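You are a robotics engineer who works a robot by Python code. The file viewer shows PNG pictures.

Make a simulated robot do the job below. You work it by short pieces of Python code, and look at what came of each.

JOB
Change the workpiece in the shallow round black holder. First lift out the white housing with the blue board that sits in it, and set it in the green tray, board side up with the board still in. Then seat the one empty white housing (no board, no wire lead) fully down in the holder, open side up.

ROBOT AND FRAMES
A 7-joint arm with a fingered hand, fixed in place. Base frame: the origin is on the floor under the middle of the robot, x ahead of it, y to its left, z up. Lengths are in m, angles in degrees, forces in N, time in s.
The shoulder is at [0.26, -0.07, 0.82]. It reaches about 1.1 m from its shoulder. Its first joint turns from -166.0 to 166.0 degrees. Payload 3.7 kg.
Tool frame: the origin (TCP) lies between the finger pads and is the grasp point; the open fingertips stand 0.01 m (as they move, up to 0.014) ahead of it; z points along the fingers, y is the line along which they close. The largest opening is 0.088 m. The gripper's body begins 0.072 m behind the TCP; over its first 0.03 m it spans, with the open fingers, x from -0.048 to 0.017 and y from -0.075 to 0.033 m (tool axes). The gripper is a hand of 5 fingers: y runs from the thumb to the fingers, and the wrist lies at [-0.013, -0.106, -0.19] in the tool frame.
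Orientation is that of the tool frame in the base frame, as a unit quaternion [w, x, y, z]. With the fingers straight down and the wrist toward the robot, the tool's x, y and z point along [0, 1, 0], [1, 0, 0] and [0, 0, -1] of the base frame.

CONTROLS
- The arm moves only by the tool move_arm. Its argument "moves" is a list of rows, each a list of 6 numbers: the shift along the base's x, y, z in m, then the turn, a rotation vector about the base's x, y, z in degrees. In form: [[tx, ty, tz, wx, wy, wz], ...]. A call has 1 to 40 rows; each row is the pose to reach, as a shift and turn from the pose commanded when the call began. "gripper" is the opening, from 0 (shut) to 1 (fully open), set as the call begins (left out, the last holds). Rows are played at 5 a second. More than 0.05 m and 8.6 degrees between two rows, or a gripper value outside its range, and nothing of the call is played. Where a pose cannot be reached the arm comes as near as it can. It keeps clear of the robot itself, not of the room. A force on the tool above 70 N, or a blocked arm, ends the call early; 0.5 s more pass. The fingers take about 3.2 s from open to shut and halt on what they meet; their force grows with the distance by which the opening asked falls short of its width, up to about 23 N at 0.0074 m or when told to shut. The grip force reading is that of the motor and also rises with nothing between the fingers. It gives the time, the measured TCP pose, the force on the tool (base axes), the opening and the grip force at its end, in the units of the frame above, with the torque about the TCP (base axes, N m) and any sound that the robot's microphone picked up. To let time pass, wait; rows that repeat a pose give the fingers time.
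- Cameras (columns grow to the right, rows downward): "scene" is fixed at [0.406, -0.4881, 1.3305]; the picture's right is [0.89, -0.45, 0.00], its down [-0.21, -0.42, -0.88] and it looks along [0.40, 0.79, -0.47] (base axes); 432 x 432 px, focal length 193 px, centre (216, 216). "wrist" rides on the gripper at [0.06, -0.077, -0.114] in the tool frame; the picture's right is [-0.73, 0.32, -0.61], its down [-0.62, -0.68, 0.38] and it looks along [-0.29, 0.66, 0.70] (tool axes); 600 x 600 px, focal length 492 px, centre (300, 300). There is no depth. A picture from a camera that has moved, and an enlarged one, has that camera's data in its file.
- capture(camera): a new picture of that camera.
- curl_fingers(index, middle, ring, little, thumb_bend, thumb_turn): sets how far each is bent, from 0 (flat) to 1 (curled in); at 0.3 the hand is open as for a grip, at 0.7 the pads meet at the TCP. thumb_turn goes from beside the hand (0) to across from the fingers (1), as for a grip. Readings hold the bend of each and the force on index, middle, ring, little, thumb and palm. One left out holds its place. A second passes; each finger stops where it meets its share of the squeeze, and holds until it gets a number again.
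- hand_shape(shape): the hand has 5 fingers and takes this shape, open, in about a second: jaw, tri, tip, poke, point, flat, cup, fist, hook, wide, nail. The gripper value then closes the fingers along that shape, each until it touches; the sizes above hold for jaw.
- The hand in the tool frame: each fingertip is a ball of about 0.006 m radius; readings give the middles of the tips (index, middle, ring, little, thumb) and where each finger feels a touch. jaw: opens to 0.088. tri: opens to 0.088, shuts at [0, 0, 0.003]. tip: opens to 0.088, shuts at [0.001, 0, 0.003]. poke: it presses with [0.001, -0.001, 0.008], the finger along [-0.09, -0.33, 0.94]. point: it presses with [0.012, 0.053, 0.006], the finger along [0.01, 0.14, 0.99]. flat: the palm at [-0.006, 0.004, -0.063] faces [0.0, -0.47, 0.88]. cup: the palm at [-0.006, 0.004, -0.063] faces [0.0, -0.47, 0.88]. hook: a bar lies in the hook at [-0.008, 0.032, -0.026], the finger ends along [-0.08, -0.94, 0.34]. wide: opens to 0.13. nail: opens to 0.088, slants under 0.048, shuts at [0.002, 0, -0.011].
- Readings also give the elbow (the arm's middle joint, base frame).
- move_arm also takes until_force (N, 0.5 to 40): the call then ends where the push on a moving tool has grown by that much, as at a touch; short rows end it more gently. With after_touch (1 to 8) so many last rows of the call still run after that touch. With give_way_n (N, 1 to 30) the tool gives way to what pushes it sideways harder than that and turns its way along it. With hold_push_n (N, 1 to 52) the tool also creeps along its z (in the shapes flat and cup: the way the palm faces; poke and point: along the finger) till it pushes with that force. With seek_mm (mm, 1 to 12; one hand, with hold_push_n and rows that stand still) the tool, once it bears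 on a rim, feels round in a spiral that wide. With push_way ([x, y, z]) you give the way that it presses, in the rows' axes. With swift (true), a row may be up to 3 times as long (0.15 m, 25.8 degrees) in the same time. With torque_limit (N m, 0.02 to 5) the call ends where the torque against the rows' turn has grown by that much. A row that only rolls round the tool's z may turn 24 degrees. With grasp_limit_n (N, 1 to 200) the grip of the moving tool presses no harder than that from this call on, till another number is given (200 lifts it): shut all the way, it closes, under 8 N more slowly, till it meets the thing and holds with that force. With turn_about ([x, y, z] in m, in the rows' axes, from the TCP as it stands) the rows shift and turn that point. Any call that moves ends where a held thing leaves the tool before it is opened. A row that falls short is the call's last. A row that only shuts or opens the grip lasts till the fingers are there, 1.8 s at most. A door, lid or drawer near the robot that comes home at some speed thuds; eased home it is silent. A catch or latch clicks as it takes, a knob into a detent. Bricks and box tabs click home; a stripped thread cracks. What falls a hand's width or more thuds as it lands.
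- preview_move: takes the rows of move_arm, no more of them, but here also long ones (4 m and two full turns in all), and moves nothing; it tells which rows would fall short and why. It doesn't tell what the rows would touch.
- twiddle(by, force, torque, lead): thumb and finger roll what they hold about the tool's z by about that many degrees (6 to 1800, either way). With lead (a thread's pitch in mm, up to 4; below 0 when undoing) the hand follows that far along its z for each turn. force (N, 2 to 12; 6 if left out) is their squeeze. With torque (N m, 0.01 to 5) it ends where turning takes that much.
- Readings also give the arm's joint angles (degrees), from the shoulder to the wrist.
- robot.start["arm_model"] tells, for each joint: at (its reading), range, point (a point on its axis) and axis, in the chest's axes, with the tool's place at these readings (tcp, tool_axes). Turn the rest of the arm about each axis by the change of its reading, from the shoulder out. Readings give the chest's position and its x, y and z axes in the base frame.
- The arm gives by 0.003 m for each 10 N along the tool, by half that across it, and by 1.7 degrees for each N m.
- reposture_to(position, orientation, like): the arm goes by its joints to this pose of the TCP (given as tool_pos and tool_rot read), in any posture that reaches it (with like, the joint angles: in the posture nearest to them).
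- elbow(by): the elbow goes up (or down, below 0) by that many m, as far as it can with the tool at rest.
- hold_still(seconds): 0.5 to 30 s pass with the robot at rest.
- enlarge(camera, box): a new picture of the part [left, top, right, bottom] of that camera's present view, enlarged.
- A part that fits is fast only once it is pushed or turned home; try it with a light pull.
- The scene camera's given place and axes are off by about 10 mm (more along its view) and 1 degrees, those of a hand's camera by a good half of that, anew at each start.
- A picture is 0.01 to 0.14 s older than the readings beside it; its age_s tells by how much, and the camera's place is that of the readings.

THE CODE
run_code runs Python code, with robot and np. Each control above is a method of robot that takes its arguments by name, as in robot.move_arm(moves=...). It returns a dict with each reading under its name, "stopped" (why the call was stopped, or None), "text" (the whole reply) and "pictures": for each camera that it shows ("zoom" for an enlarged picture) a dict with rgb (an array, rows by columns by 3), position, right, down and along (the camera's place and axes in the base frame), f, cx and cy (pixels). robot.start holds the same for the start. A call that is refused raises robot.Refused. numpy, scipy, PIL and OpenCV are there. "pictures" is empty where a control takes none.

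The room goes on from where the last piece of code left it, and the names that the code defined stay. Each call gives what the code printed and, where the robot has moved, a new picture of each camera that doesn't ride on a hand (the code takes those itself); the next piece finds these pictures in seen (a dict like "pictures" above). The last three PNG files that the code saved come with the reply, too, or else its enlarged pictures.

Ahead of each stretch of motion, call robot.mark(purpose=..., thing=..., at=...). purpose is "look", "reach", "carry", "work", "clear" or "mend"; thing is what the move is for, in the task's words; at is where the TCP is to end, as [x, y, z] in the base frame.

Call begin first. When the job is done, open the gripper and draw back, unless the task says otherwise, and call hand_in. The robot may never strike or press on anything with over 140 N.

Request:
begin()

```text
The code runs in /workdir/runs/start0.
clock: 0.0
tool_pos: [0.3455, 0.5503, 1.0194]
tool_rot: [0.0, 0.707, 0.707, 0.0]
contact_force: [0.5, 0.2, 0.8]
torque: [0.0, 0.02, 0.02]
width: 0.0879
gripper_force: 0.0
shape: jaw
bend: [0.3, 0.3, 0.3, 0.3, 0.3, 0.97]
finger forces: [0.0, 0.1, 0.0, 0.1, 0.0, 0.0]
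fingertips: [[0.0052, 0.0491, 0.002], [-0.0091, 0.0502, 0.0029], [-0.0227, 0.0501, -0.0002], [-0.0354, 0.0484, -0.0159], [0.0006, -0.0503, 0.0004]]
joint angles: [-92.2, 19.1, -0.3, 81.8, -37.3, 82.4, 98.2]
elbow: [0.2543, 0.121, 1.2467]
chest position: [0.2607, 0.0016, 0.8206]
chest axes: [[1.0, -0.0002, -0.0007], [0.0002, 1.0, -0.0007], [0.0007, 0.0007, 1.0]]
at 0 s; pictures: scene
```

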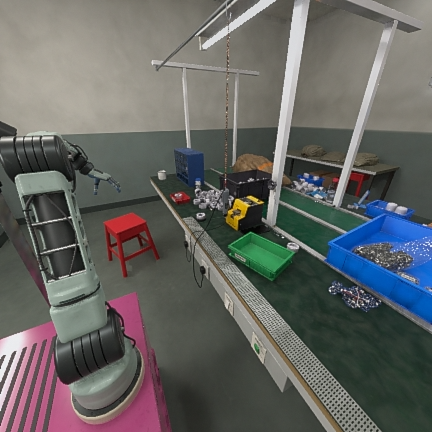

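```python
from PIL import Image
print(robot.start.keys())
print(robot.start['arm_model'])
sc=robot.start['pictures']['scene']
print({k:v for k,v in sc.items() if k!='rgb'})
z=robot.enlarge(camera='scene',box=[160,160,310,310])
print(z['text'])
z=z['pictures']['zoom'];print(z['rgb'].shape)
Image.fromarray(z['rgb']).resize((900,900),Image.LANCZOS).save('a.png')
z2=robot.enlarge(camera='scene',box=[170,170,242,242])['pictures']['zoom']
Image.fromarray(z2['rgb']).resize((900,900),Image.LANCZOS).save('b.png')
w=robot.capture(camera='wrist')
print(w['text'])
w=w['pictures']['wrist']
Image.fromarray(w['rgb']).save('c.png')
print({k:v for k,v in w.items() if k!='rgb'})
```

```text
dict_keys(['stopped', 'text', 'clock', 'tool_pos', 'tool_rot', 'contact_force', 'torque', 'width', 'gripper_force', 'shape', 'bend', 'finger forces', 'fingertips', 'joint angles', 'elbow', 'chest position', 'chest axes', 'pictures', 'arm_model'])
{'at': [-92.23, 19.12, -0.3, 81.8, -37.25, 82.45, 98.16], 'range': [[-164.0, 164.0], [-84.0, 118.0], [-147.0, 147.0], [2.0, 147.0], [-164.0, 164.0], [-115.0, 115.0], [-172.0, 172.0]], 'point': [[-0.0005, -0.0705, -0.1595], [-0.0006, -0.0706, 0.0005], [-0.0024, -0.0249, 0.1327], [-0.0081, 0.1213, 0.4276], [-0.0129, 0.2591, 0.4437], [-0.0222, 0.5351, 0.3905], [0.02, 0.5352, 0.3347]], 'axis': [[0.0007, 0.0007, -1.0], [-0.9992, -0.039, -0.0007], [-0.0134, 0.3267, 0.945], [-0.9994, -0.0341, -0.0024], [-0.033, 0.9814, -0.1889], [-0.7902, -0.1413, -0.5964], [0.6023, 0.0006, -0.7982]], 'slides': [False, False, False, False, False, False, False], 'tcp': [0.0839, 0.5479, 0.2008], 'tool_axes': [[0.0001, 1.0, 0.0008], [1.0, -0.0001, 0.0007], [0.0007, 0.0008, -1.0]]}
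{'position': array([ 0.406 , -0.4881,  1.3305]), 'right': array([ 0.893 , -0.4501,  0.    ]), 'down': array([-0.2118, -0.4202, -0.8824]), 'along': array([ 0.3972,  0.7879, -0.4705]), 'f': 192.9, 'cx': 216.0, 'cy': 216.0, 'age_s': 0.028}
2.88 times; it has an f, cx and cy of its own
(432, 432, 3)
taken
{'position': array([0.2676, 0.6076, 1.1326]), 'right': array([ 0.3225, -0.7268,  0.6064]), 'down': array([-0.6815, -0.623 , -0.3841]), 'along': array([ 0.6569, -0.2894, -0.6962]), 'f': 491.5, 'cx': 300.0, 'cy': 300.0, 'age_s': 0.026}
at 0 s; pictures: a.png, b.png, c.png
```

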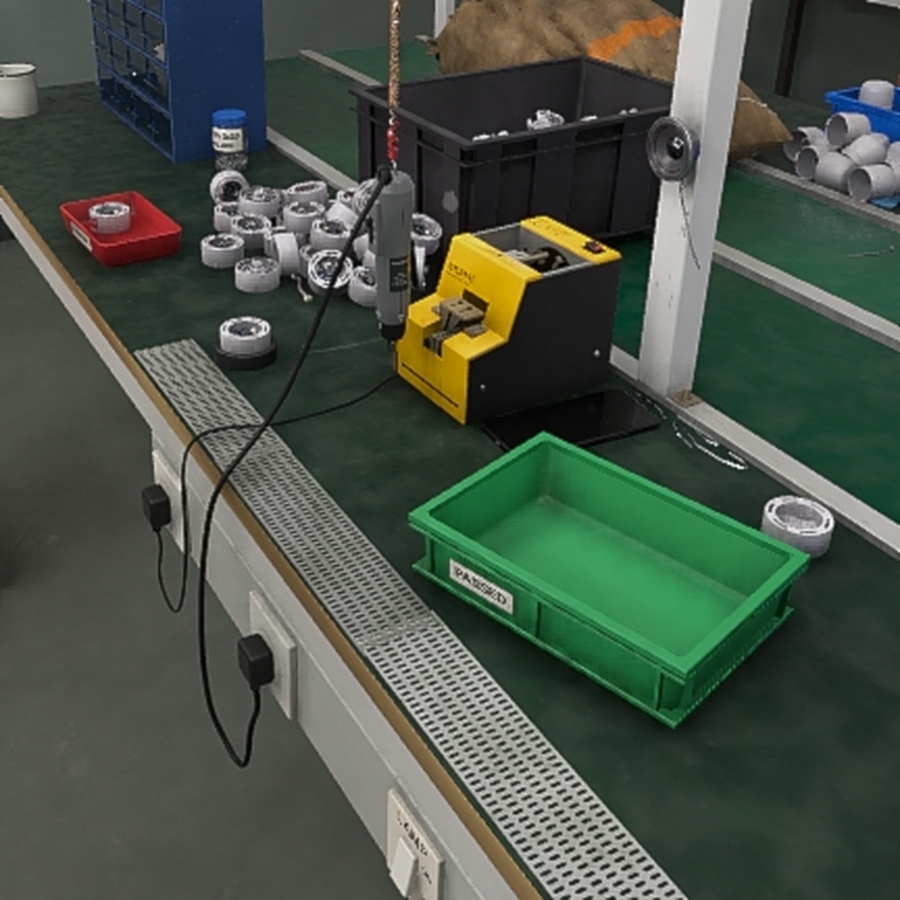

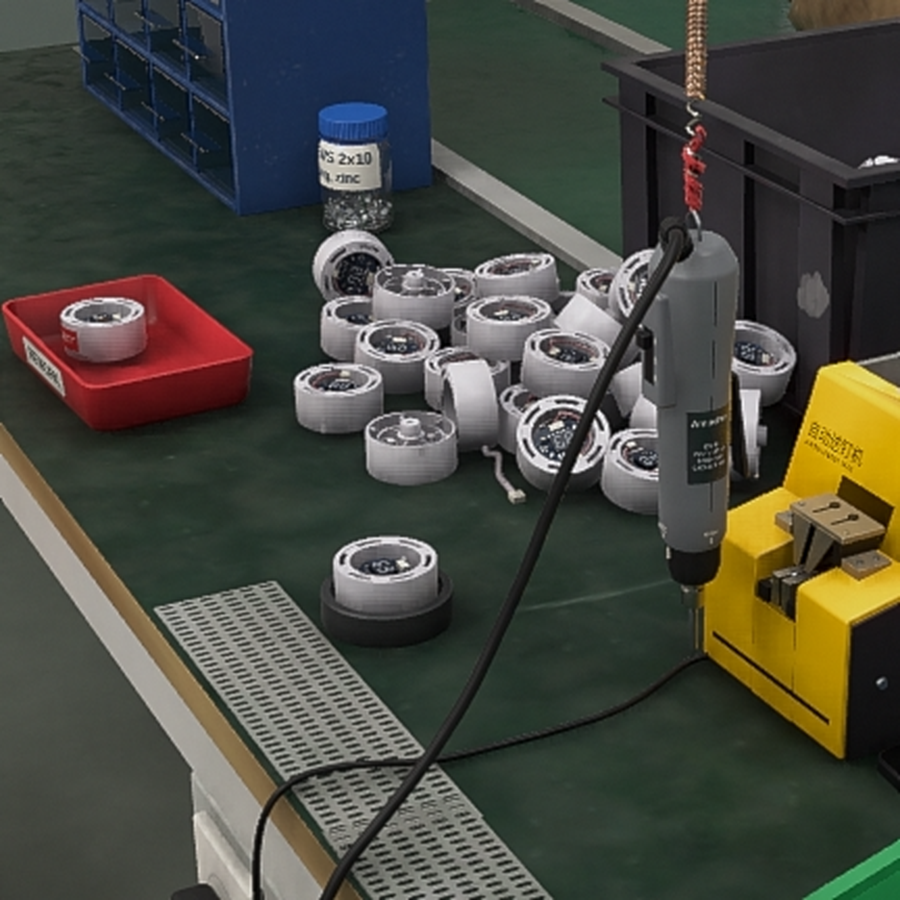

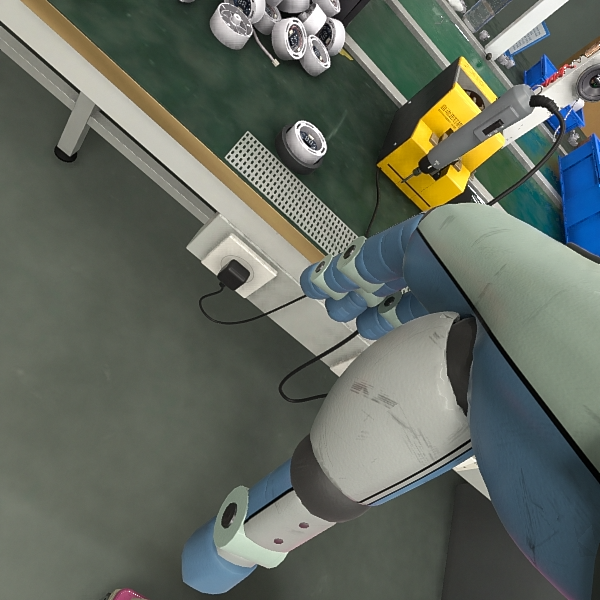

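```python
def show(p,name,s=900):
    Image.fromarray(p['rgb']).resize((s,s),Image.LANCZOS).save(name)
def zoom(cam,box):
    return robot.enlarge(camera=cam,box=box)['pictures']['zoom']
def ray(p,u,v,s=None):
    if s:
        k=p['rgb'].shape[1]/s; u=u*k; v=v*k
    d=p['along']+p['right']*(u-p['cx'])/p['f']+p['down']*(v-p['cy'])/p['f']
    return np.array(p['position']),d/np.linalg.norm(d)
def onz(p,u,v,zz,s=None):
    o,d=ray(p,u,v,s); return o+d*(zz-o[2])/d[2]
def tri(*rays):
    A=np.zeros((3,3));b=np.zeros(3)
    for o,d in rays:
        M=np.eye(3)-np.outer(d,d);A+=M;b+=M@o
    x=np.linalg.solve(A,b)
    return x,[np.linalg.norm(np.cross(x-o,d)) for o,d in rays]
def proj(p,X,s=None):
    X=np.asarray(X)-p['position']
    zz=X@p['along']
    u=p['cx']+p['f']*(X@p['right'])/zz; v=p['cy']+p['f']*(X@p['down'])/zz
    k=1 if not s else s/p['rgb'].shape[1]
    return np.stack([u*k,v*k],-1)
np.set_printoptions(precision=4,suppress=True)
w0=w
sh=zoom('scene',[186,202,216,232]);show(sh,'a.png')
se=zoom('scene',[278,232,308,262]);show(se,'b.png')
wh=zoom('wrist',[253,96,353,196]);show(wh,'c.png')
for p in (sh,se,wh): print({k:v for k,v in p.items() if k!='rgb'},p['rgb'].shape)
```

```text
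{'position': array([ 0.406 , -0.4881,  1.3305]), 'right': array([ 0.893 , -0.4501,  0.    ]), 'down': array([-0.2118, -0.4202, -0.8824]), 'along': array([ 0.3972,  0.7879, -0.4705]), 'f': 2777.9, 'cx': 432.0, 'cy': 201.6, 'age_s': 0.028} (432, 432, 3)
{'position': array([ 0.406 , -0.4881,  1.3305]), 'right': array([ 0.893 , -0.4501,  0.    ]), 'down': array([-0.2118, -0.4202, -0.8824]), 'along': array([ 0.3972,  0.7879, -0.4705]), 'f': 2777.9, 'cx': -892.8, 'cy': -230.4, 'age_s': 0.028} (432, 432, 3)
{'position': array([0.2676, 0.6076, 1.1326]), 'right': array([ 0.3225, -0.7268,  0.6064]), 'down': array([-0.6815, -0.623 , -0.3841]), 'along': array([ 0.6569, -0.2894, -0.6962]), 'f': 2949.3, 'cx': 282.0, 'cy': 1224.0, 'age_s': 0.026} (600, 600, 3)
at 0 s; pictures: a.png, b.png, c.png
```

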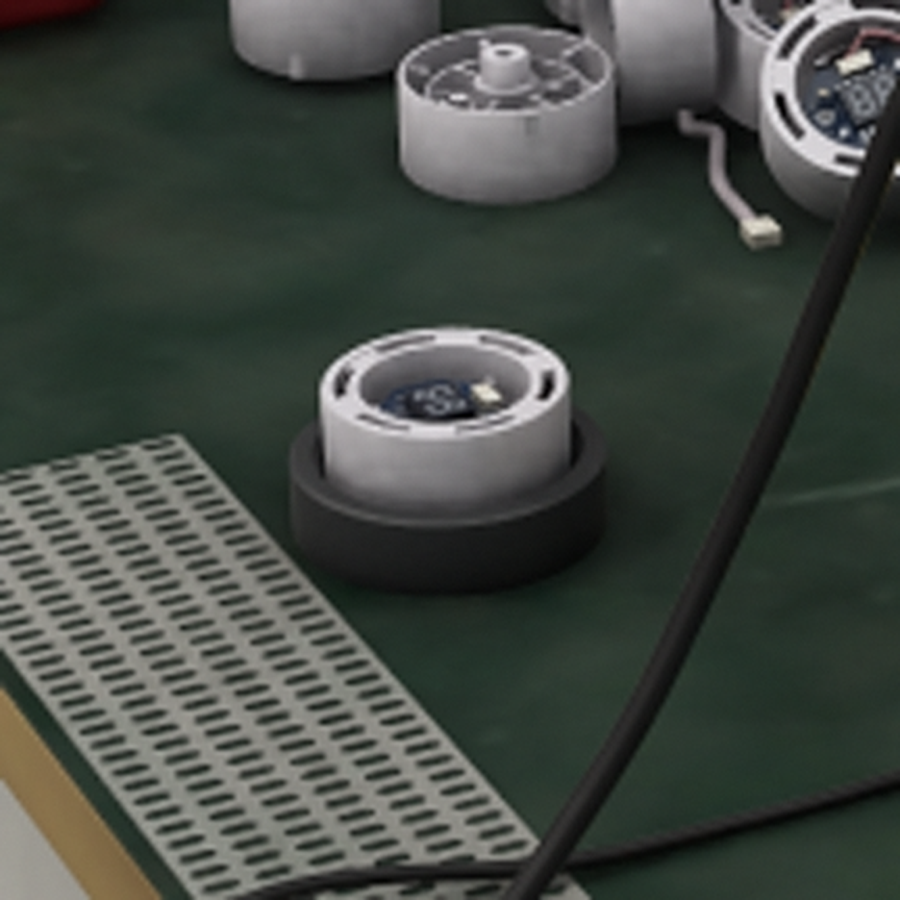

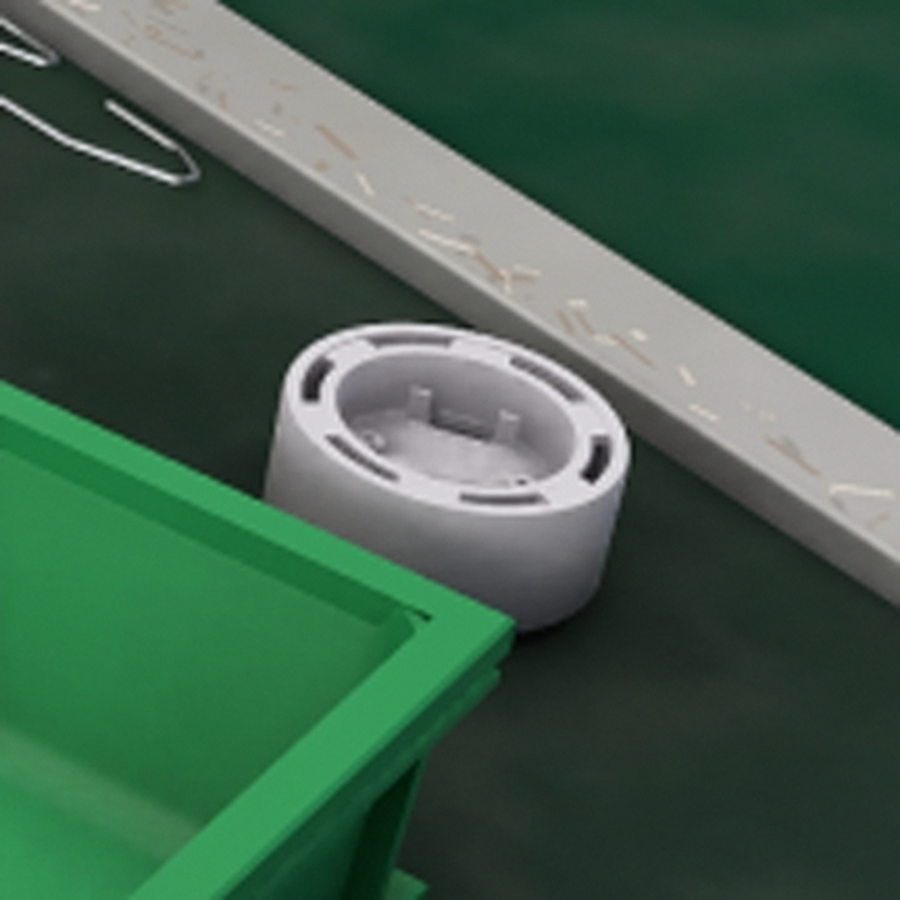

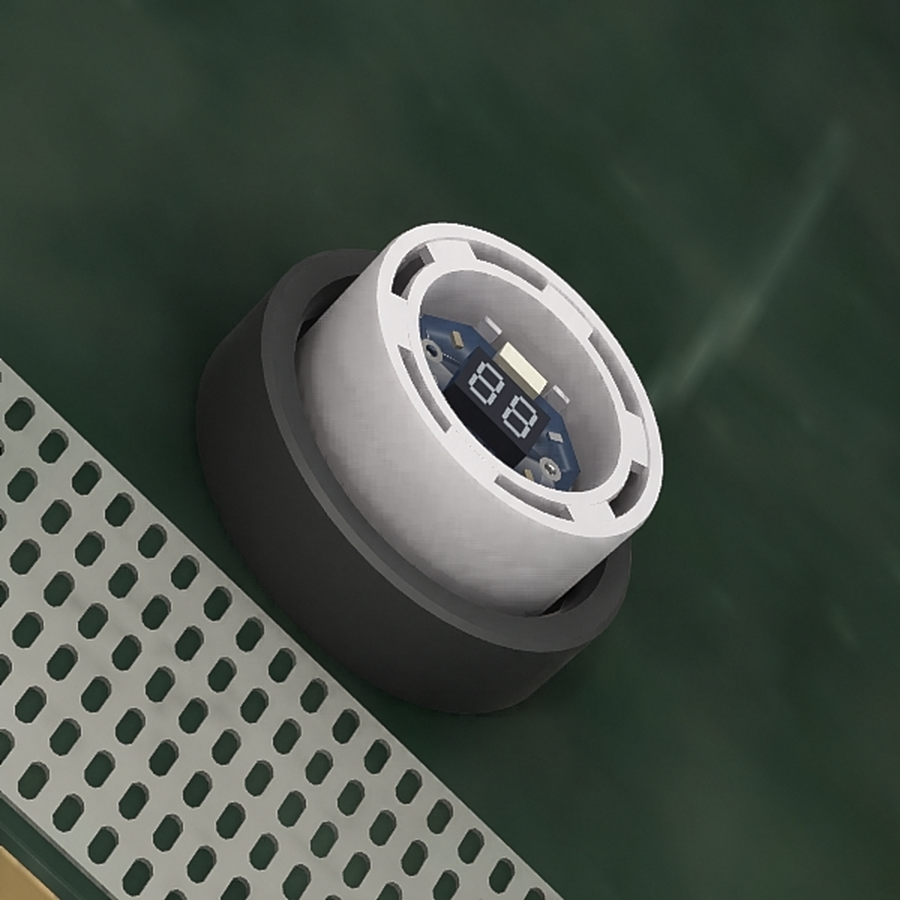

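```python
print('top',tri(ray(sh,445,382,900),ray(wh,520,380,900)))
print('strip corner',tri(ray(sh,180,434,900),ray(w0,247.5,131)))
sa=z
print('driver tip',tri(ray(z2,697,655,900),ray(w0,402,181)))
print('driver top',tri(ray(z2,695,235,900),ray(w0,530,92)))
print('feeder corner',tri(ray(z2,703,668,900),ray(w0,377,165)))
wd=zoom('wrist',[360,30,600,270]);show(wd,'a.png')
st=zoom('scene',[220,220,310,290]);print(st['rgb'].shape);Image.fromarray(st['rgb']).resize((st['rgb'].shape[1]*2,st['rgb'].shape[0]*2),Image.LANCZOS).save('b.png')
s3=zoom('scene',[130,0,350,220]);show(s3,'c.png')
```

```text
top (array([0.8218, 0.5402, 0.7671]), [np.float64(0.01597331693528669), np.float64(0.015973316935286603)])
strip corner (array([0.7846, 0.605 , 0.733 ]), [np.float64(0.01675831843519798), np.float64(0.016758318435197844)])
driver tip (array([0.9202, 0.3882, 0.7638]), [np.float64(0.01666919892002876), np.float64(0.01666919892002866)])
driver top (array([0.9096, 0.3895, 0.9744]), [np.float64(0.01188306967926543), np.float64(0.011883069679265189)])
feeder corner (array([0.9457, 0.424 , 0.7348]), [np.float64(0.019942259656538168), np.float64(0.01994225965653837)])
(432, 432, 3)
at 0 s; pictures: a.png, b.png, c.png
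```

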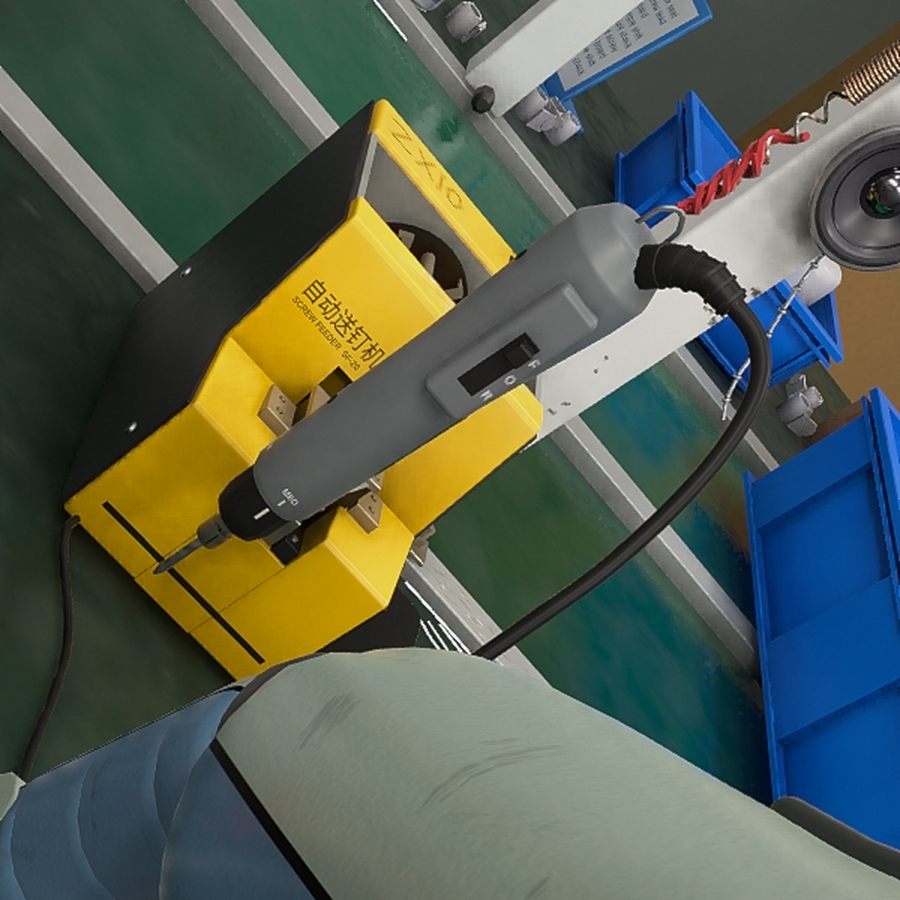

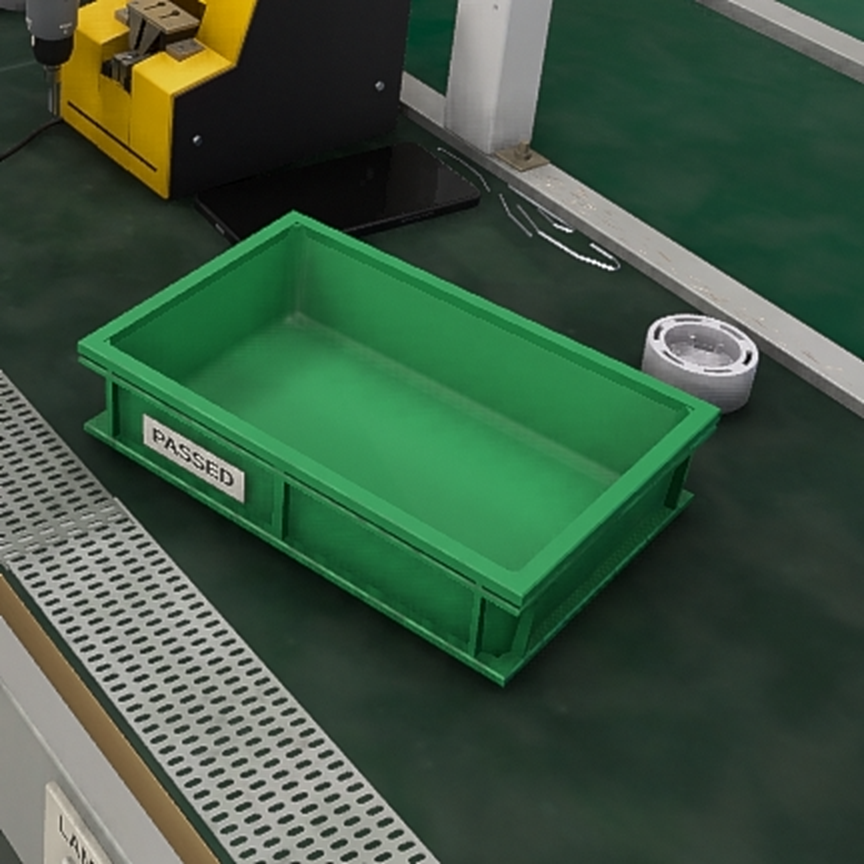

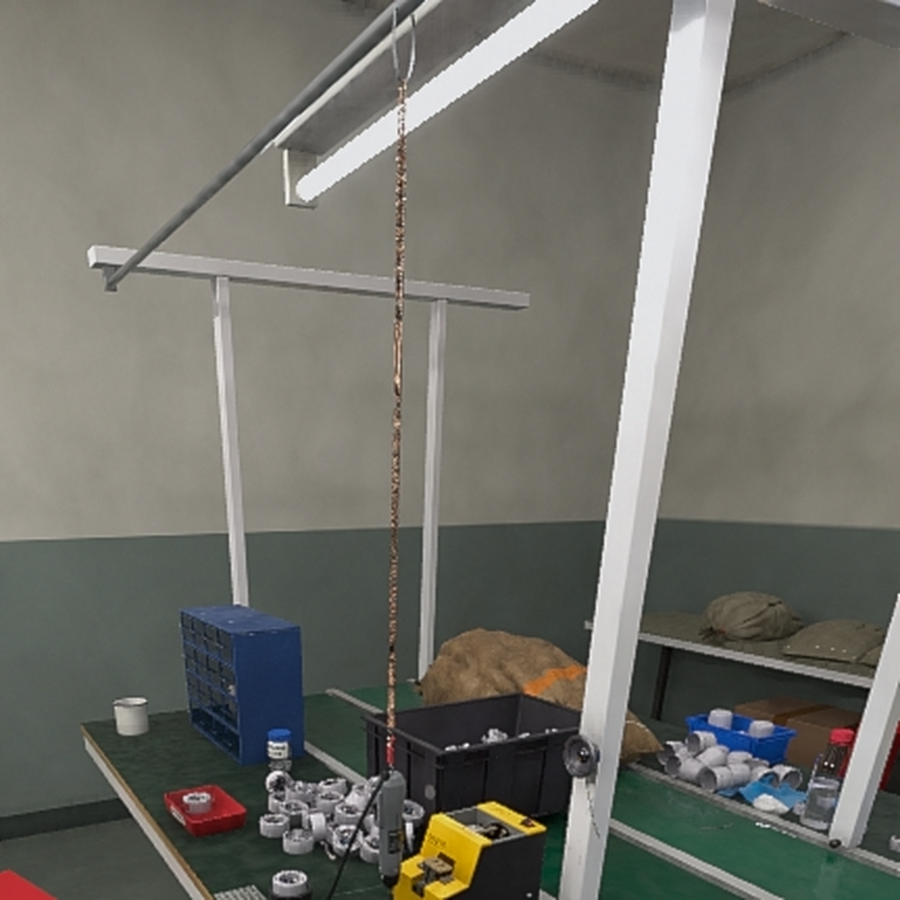

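```python
for zb in (0.72,0.74,0.76):
    print('zb',zb)
    for n,(u,v) in dict(fl=(84,430),fr=(503,686),br=(694,497)).items(): print(' base',n,onz(st,u,v,zb,864))
    for h in (0.055,0.065):
        print('  rim',h,[onz(st,u,v,zb+h,864) for (u,v) in [(78,345),(521,597),(720,410),(294,210)]])
    print(' empty top',onz(se,457,418,zb+0.03,900))
    print(' holder housing top',onz(sh,445,382,zb+0.035,900),onz(wh,520,380,zb+0.035,900))
    print(' strip',onz(sh,180,434,zb,900),onz(w0,247.5,131,zb))
    print(' post',onz(st,495,155,zb+0.015,864), 'rail',onz(st,860,420,zb,864),onz(st,520,185,zb,864))
    print(' edge',onz(sa,0,205,zb,900),onz(sa,520,895,zb,900),onz(w0,20,0,zb),onz(w0,315,262,zb))
a=zoom('wrist',[160,430,330,600]);show(a,'a.png');wt=a
b=zoom('wrist',[280,210,430,360]);show(b,'b.png');wf=b
c=zoom('scene',[50,125,130,205]);show(c,'c.png');shand=c
from scipy.spatial.transform import Rotation as Rot
def Rq(q): return Rot.from_quat([q[1],q[2],q[3],q[0]]).as_matrix()
S=robot.start
tips=np.array(S['fingertips'])@Rq(S['tool_rot']).T+np.array(S['tool_pos'])
print(proj(wt,tips,900),proj(wf,tips,900),proj(shand,tips,900))
print(robot.preview_move(moves=[[0.46,-0.01,-0.15,0,0,0],[0.46,-0.01,-0.25,0,0,0],[0.35,-0.2,-0.05,0,0,0],[0.53,-0.52,-0.25,0,0,0],[0.72,-0.55,-0.25,0,0,0]])['text'])
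```

```text
zb 0.72
 base fl [0.7957 0.1466 0.72  ]
 base fr [ 0.871  -0.0807  0.72  ]
 base br [ 1.0347 -0.0299  0.72  ]
  rim 0.055 [array([0.7905, 0.1469, 0.775 ]), array([ 0.8681, -0.0837,  0.775 ]), array([ 1.0347, -0.0325,  0.775 ]), array([0.9584, 0.1998, 0.775 ])]
  rim 0.065 [array([0.7836, 0.1355, 0.785 ]), array([ 0.8598, -0.091 ,  0.785 ]), array([ 1.0234, -0.0407,  0.785 ]), array([0.9484, 0.1874, 0.785 ])]
 empty top [1.0959 0.0304 0.75  ]
 holder housing top [0.8127 0.5349 0.755 ] [0.8703 0.5395 0.755 ]
 strip [0.7749 0.6006 0.72  ] [0.8297 0.6092 0.72  ]
 post [1.1471 0.2448 0.735 ] rail [ 1.1549 -0.0255  0.72  ] [1.1552 0.2282 0.72  ]
 edge [0.6727 1.1034 0.72  ] [ 0.7034 -0.1385  0.72  ] [0.7221 0.8657 0.72  ] [0.7257 0.4399 0.72  ]
zb 0.74
 base fl [0.783  0.1258 0.74  ]
 base fr [ 0.8557 -0.0941  0.74  ]
 base br [ 1.0141 -0.045   0.74  ]
  rim 0.055 [array([0.7767, 0.1241, 0.795 ]), array([ 0.8515, -0.0983,  0.795 ]), array([ 1.0121, -0.0489,  0.795 ]), array([0.9385, 0.175 , 0.795 ])]
  rim 0.065 [array([0.7697, 0.1126, 0.805 ]), array([ 0.8432, -0.1056,  0.805 ]), array([ 1.0008, -0.0571,  0.805 ]), array([0.9285, 0.1626, 0.805 ])]
 empty top [1.0721 0.0125 0.77  ]
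 holder housing top [0.7985 0.4993 0.775 ] [0.8384 0.5432 0.775 ]
 strip [0.7628 0.565  0.74  ] [0.8025 0.6091 0.74  ]
 post [1.1222 0.2202 0.755 ] rail [ 1.1303 -0.0407  0.74  ] [1.1307 0.2048 0.74  ]
 edge [0.664  1.0513 0.74  ] [ 0.6937 -0.1499  0.74  ] [0.7001 0.8532 0.74  ] [0.7035 0.448  0.74  ]
zb 0.76
 base fl [0.7702 0.1051 0.76  ]
 base fr [ 0.8405 -0.1074  0.76  ]
 base br [ 0.9935 -0.06    0.76  ]
  rim 0.055 [array([0.7628, 0.1012, 0.815 ]), array([ 0.8349, -0.1129,  0.815 ]), array([ 0.9895, -0.0653,  0.815 ]), array([0.9186, 0.1502, 0.815 ])]
  rim 0.065 [array([0.7559, 0.0898, 0.825 ]), array([ 0.8266, -0.1201,  0.825 ]), array([ 0.9782, -0.0735,  0.825 ]), array([0.9086, 0.1379, 0.825 ])]
 empty top [ 1.0483 -0.0054  0.79  ]
 holder housing top [0.7844 0.4638 0.795 ] [0.8065 0.5468 0.795 ]
 strip [0.7507 0.5293 0.76  ] [0.7752 0.6091 0.76  ]
 post [1.0973 0.1956 0.775 ] rail [ 1.1058 -0.0558  0.76  ] [1.1061 0.1813 0.76  ]
 edge [0.6553 0.9992 0.76  ] [ 0.684  -0.1614  0.76  ] [0.678  0.8407 0.76  ] [0.6813 0.4561 0.76  ]
[[ 871.7216 -831.5482]
 [1011.972  -707.117 ]
 [1173.7061 -604.0525]
 [1460.9227 -555.5191]
 [ 311.1232  689.3452]] [[ 267.9797  377.5404]
 [ 426.9284  518.561 ]
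 [ 610.2253  635.3662]
 [ 935.7341  690.3701]
 [-367.3587 2101.202 ]] [[788.2752 664.3264]
 [793.3757 675.3443]
 [793.3458 677.7384]
 [782.2056 651.8235]
 [532.6495 698.0399]]
every row is in reach
fingertips at the last pose, as now bent (base frame): [[1.114, 0.004, 0.768], [1.115, -0.01, 0.767], [1.115, -0.024, 0.77], [1.113, -0.037, 0.786], [1.015, -0.001, 0.769]]
at 0 s; pictures: scene, a.png, b.png, c.png
```

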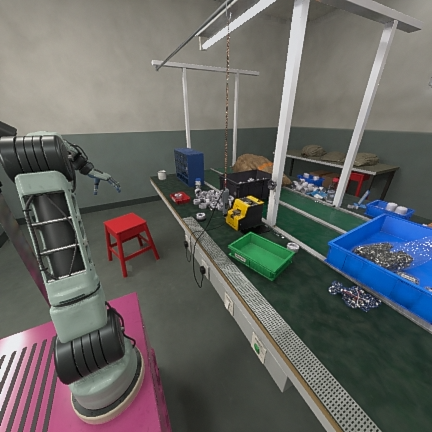

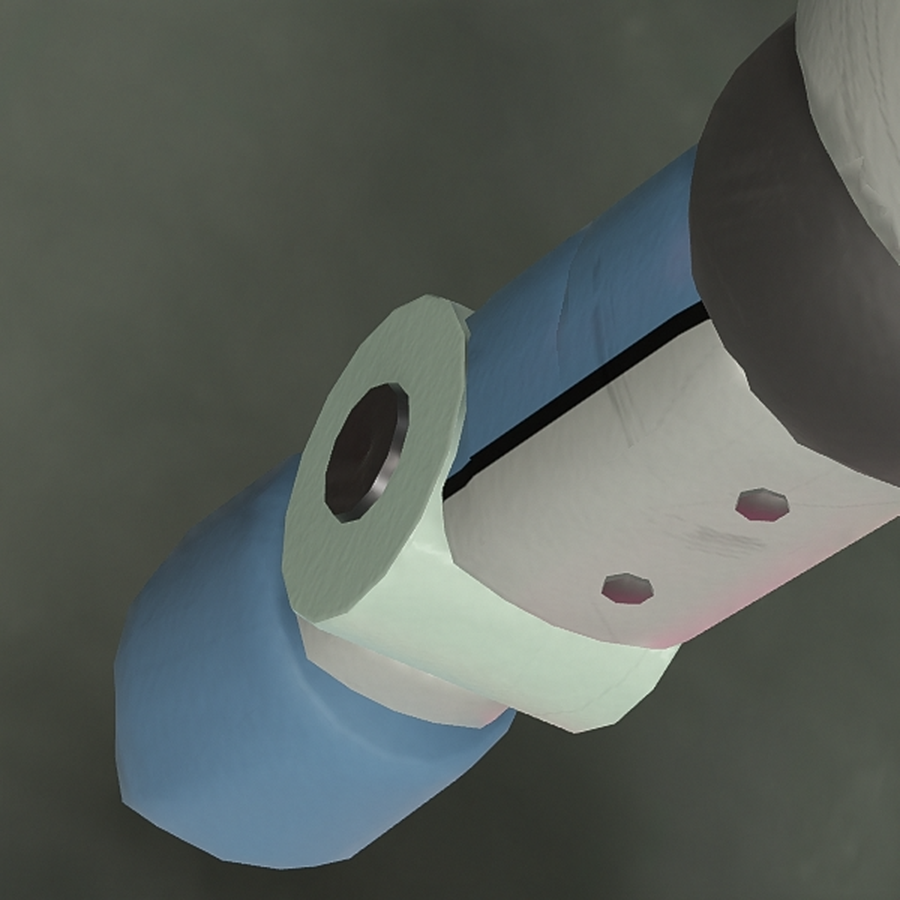

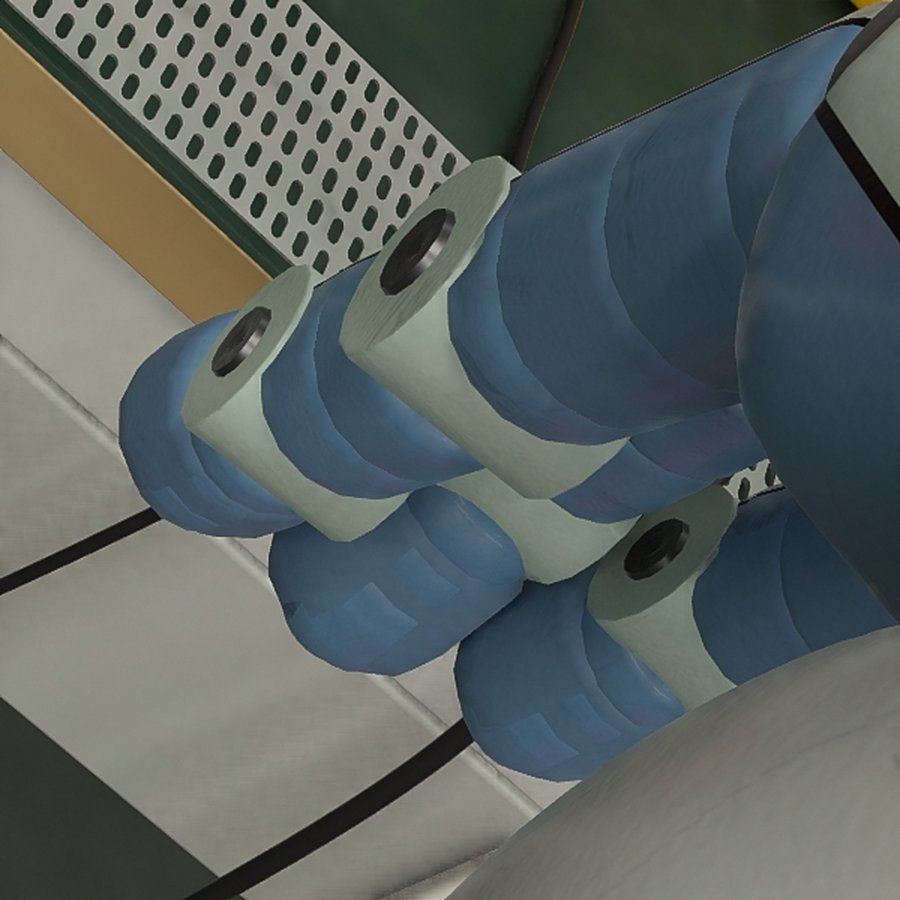

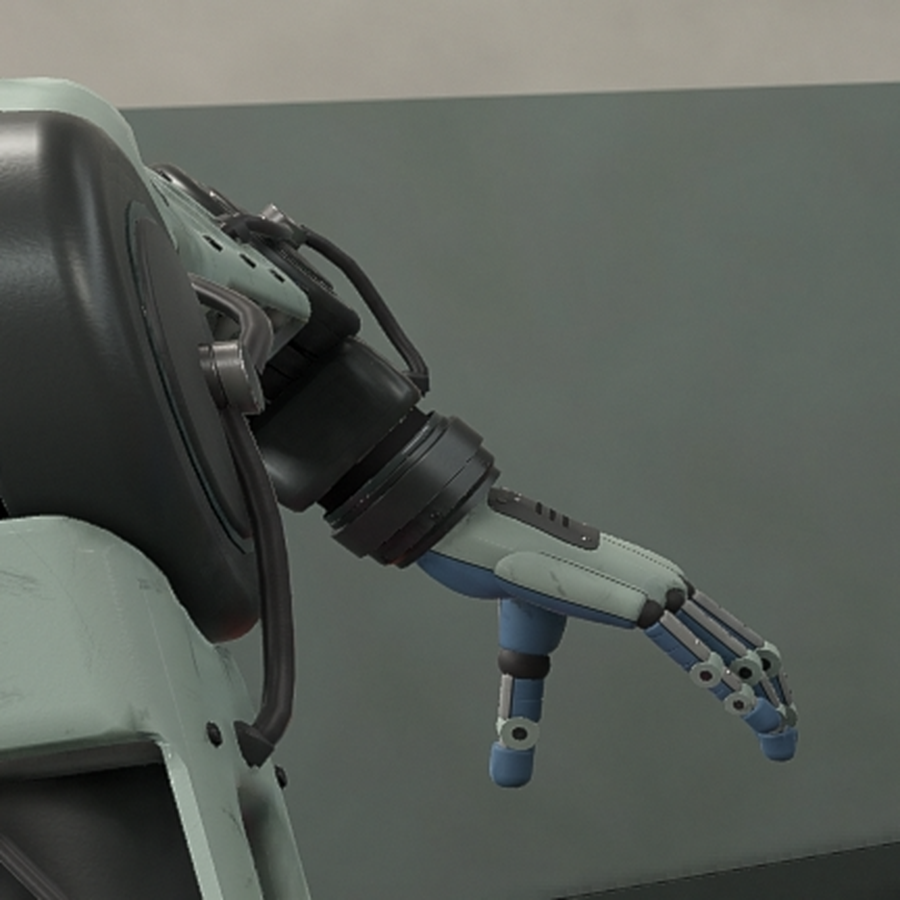

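```python
cur=dict(p=np.array(S['tool_pos']),R=Rq([0,2**-.5,2**-.5,0]))
R0=cur['R'].copy()
last=S
def yawR(a): return Rot.from_euler('z',a,degrees=True).as_matrix()@R0
from scipy.interpolate import CubicSpline
def chaikin(P,n=4):
    P=[np.array(p,float) for p in P]
    for _ in range(n):
        if len(P)<3: break
        Q=[P[0]]
        for i,(a,b) in enumerate(zip(P[:-1],P[1:])):
            if i>0: Q.append(.75*a+.25*b)
            if i<len(P)-2: Q.append(.25*a+.75*b)
        Q.append(P[-1]);P=Q
    return np.array(P)
def plan(pts,R=None,v=0.04,acc=0.012,v0=0,v1=0,rot_span=(0,1)):
    P=chaikin([cur['p']]+list(pts))
    s=np.r_[0,np.cumsum(np.linalg.norm(np.diff(P,axis=0),axis=1))];L=s[-1]
    ss=np.linspace(0,L,2001);sm=(ss[1:]+ss[:-1])/2
    vel=np.minimum(v,np.minimum(np.sqrt(v0**2+2*acc*sm),np.sqrt(v1**2+2*acc*(L-sm))))
    t=np.r_[0,np.cumsum(np.diff(ss)/vel)]
    rv=np.zeros(3) if R is None else Rot.from_matrix(R@cur['R'].T).as_rotvec(degrees=True)
    n=max(1,int(np.ceil(t[-1])))
    while True:
        si=np.interp(np.linspace(0,t[-1],n+1),t,ss)
        f=np.clip((si/L-rot_span[0])/(rot_span[1]-rot_span[0]),0,1)
        if np.max(np.diff(f))*np.linalg.norm(rv)<8: break
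        n+=1
    pos=np.stack([np.interp(si,s,P[:,k]) for k in range(3)],1)
    return np.c_[pos-cur['p'],f[:,None]*rv][1:]
def brief(r):
    for k in ('stopped','clock','tool_pos','tool_rot','contact_force','torque','width','gripper_force','finger forces','fingertips','joint angles','elbow'): print(k,r.get(k))
def go(pts,R=None,v=0.04,acc=0.012,rot_span=(0,1),v0=0,v1=0,**kw):
    global last
    rows=plan(pts,R,v,acc,v0,v1,rot_span)
    r=robot.move_arm(moves=rows.tolist(),**kw);last=r
    if r['stopped']:
        cur['p']=np.array(r['tool_pos']);cur['R']=Rq(r['tool_rot'])
    else:
        cur['p']=np.array(pts[-1],float)
        if R is not None: cur['R']=R
    print(r['text']);return r
def cap():
    return robot.capture(camera='wrist')['pictures']['wrist']
robot.mark(purpose='reach',thing='white housing with the blue board in the holder',at=[0.807,0.549,0.79])
r=go([[0.78,0.549,0.89]],v=0.045)
w1=cap();r1=r;show(w1,'a.png')
print({k:v for k,v in w1.items() if k!='rgb'})
```

```text
clock: 3.8
tool_pos: [0.7792, 0.5471, 0.8902]
tool_rot: [0.0, 0.707, 0.707, -0.001]
contact_force: [0.4, 0.3, -0.4]
torque: [0.01, 0.02, -0.01]
width: 0.0879
gripper_force: 0.0
shape: jaw
bend: [0.3, 0.3, 0.3, 0.3, 0.3, 0.97]
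finger forces: [0.0, 0.0, 0.1, 0.0, 0.0, 0.0]
fingertips: [[0.0052, 0.0491, 0.002], [-0.0091, 0.0502, 0.0029], [-0.0227, 0.0501, -0.0002], [-0.0354, 0.0484, -0.0159], [0.0006, -0.0503, 0.0004]]
joint angles: [-58.7, 38.5, -5.4, 68.1, -32.5, 55.3, 69.7]
elbow: [0.4316, 0.2037, 1.16]
joints allow a turn about the tool's z of: [60.0, -150.0]
chest position: [0.261, 0.0018, 0.8205]
chest axes: [[1.0, 0.0, -0.0011], [0.0, 1.0, -0.0008], [0.0011, 0.0008, 1.0]]
{'position': array([0.7023, 0.6065, 1.0033]), 'right': array([ 0.3232, -0.7252,  0.6079]), 'down': array([-0.6821, -0.6238, -0.3815]), 'along': array([ 0.656 , -0.2914, -0.6963]), 'f': 491.5, 'cx': 300.0, 'cy': 300.0, 'age_s': 0.024}
at 4 s; pictures: scene, a.png
```

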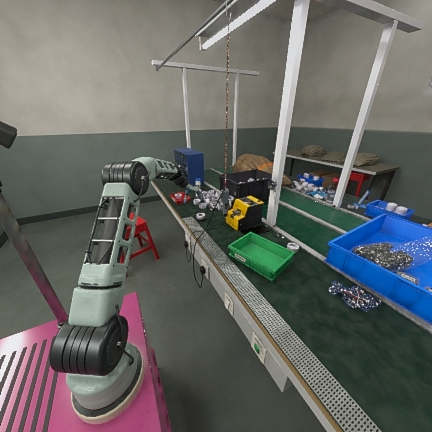

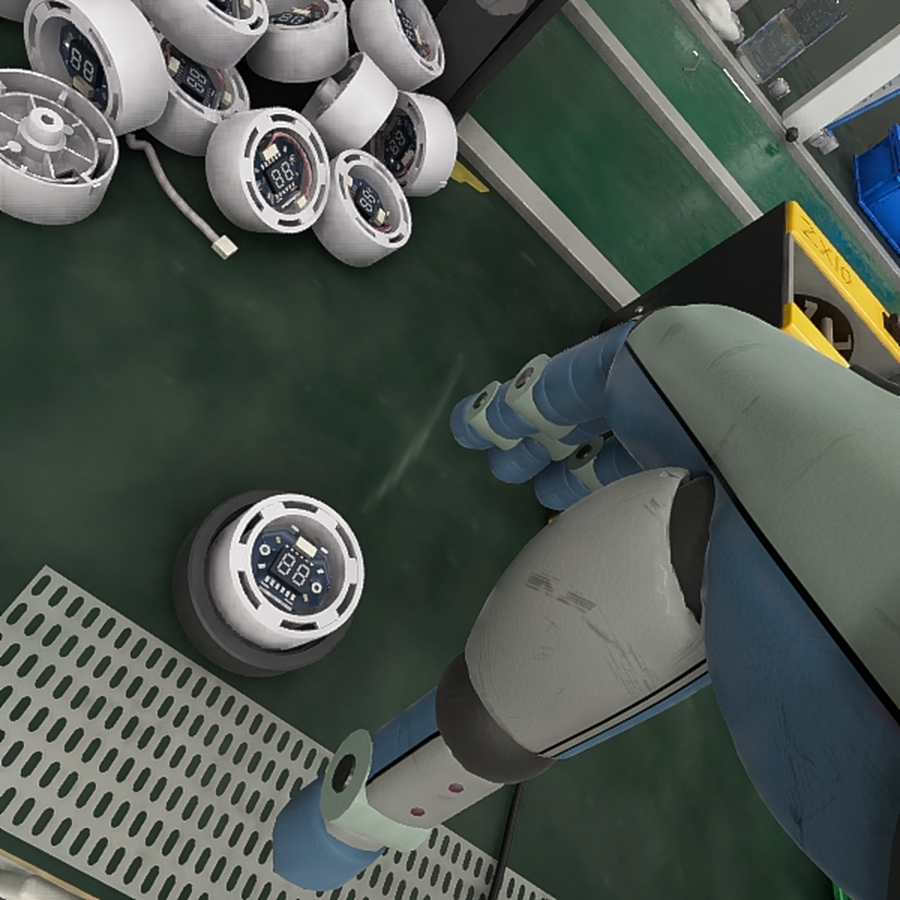

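```python
wh1=zoom('wrist',[100,310,260,470]);show(wh1,'a.png')
s1=zoom('scene',[170,170,230,230]);show(s1,'b.png')
w1b=zoom('wrist',[0,40,180,220]);show(w1b,'c.png')
print(tri(ray(wh,520,380,900),ray(w1,296,565,900)))
print(tri(ray(w0,247.5,131),ray(w1,46,565,900)))
tips1=np.array(r1['fingertips'])@Rq(r1['tool_rot']).T+np.array(r1['tool_pos'])
print(proj(s1,tips1,900))
```

```text
(array([0.822 , 0.5463, 0.7848]), [np.float64(0.0014092815449466443), np.float64(0.0014092815449468278)])
(array([0.789 , 0.6088, 0.7499]), [np.float64(0.0002837345348525405), np.float64(0.00028373453485275795)])
[[469.3514 360.2202]
 [485.5229 373.3237]
 [498.2781 377.3779]
 [505.8242 351.9745]
 [243.1242 401.5162]]
at 4 s; pictures: a.png, b.png, c.png
```

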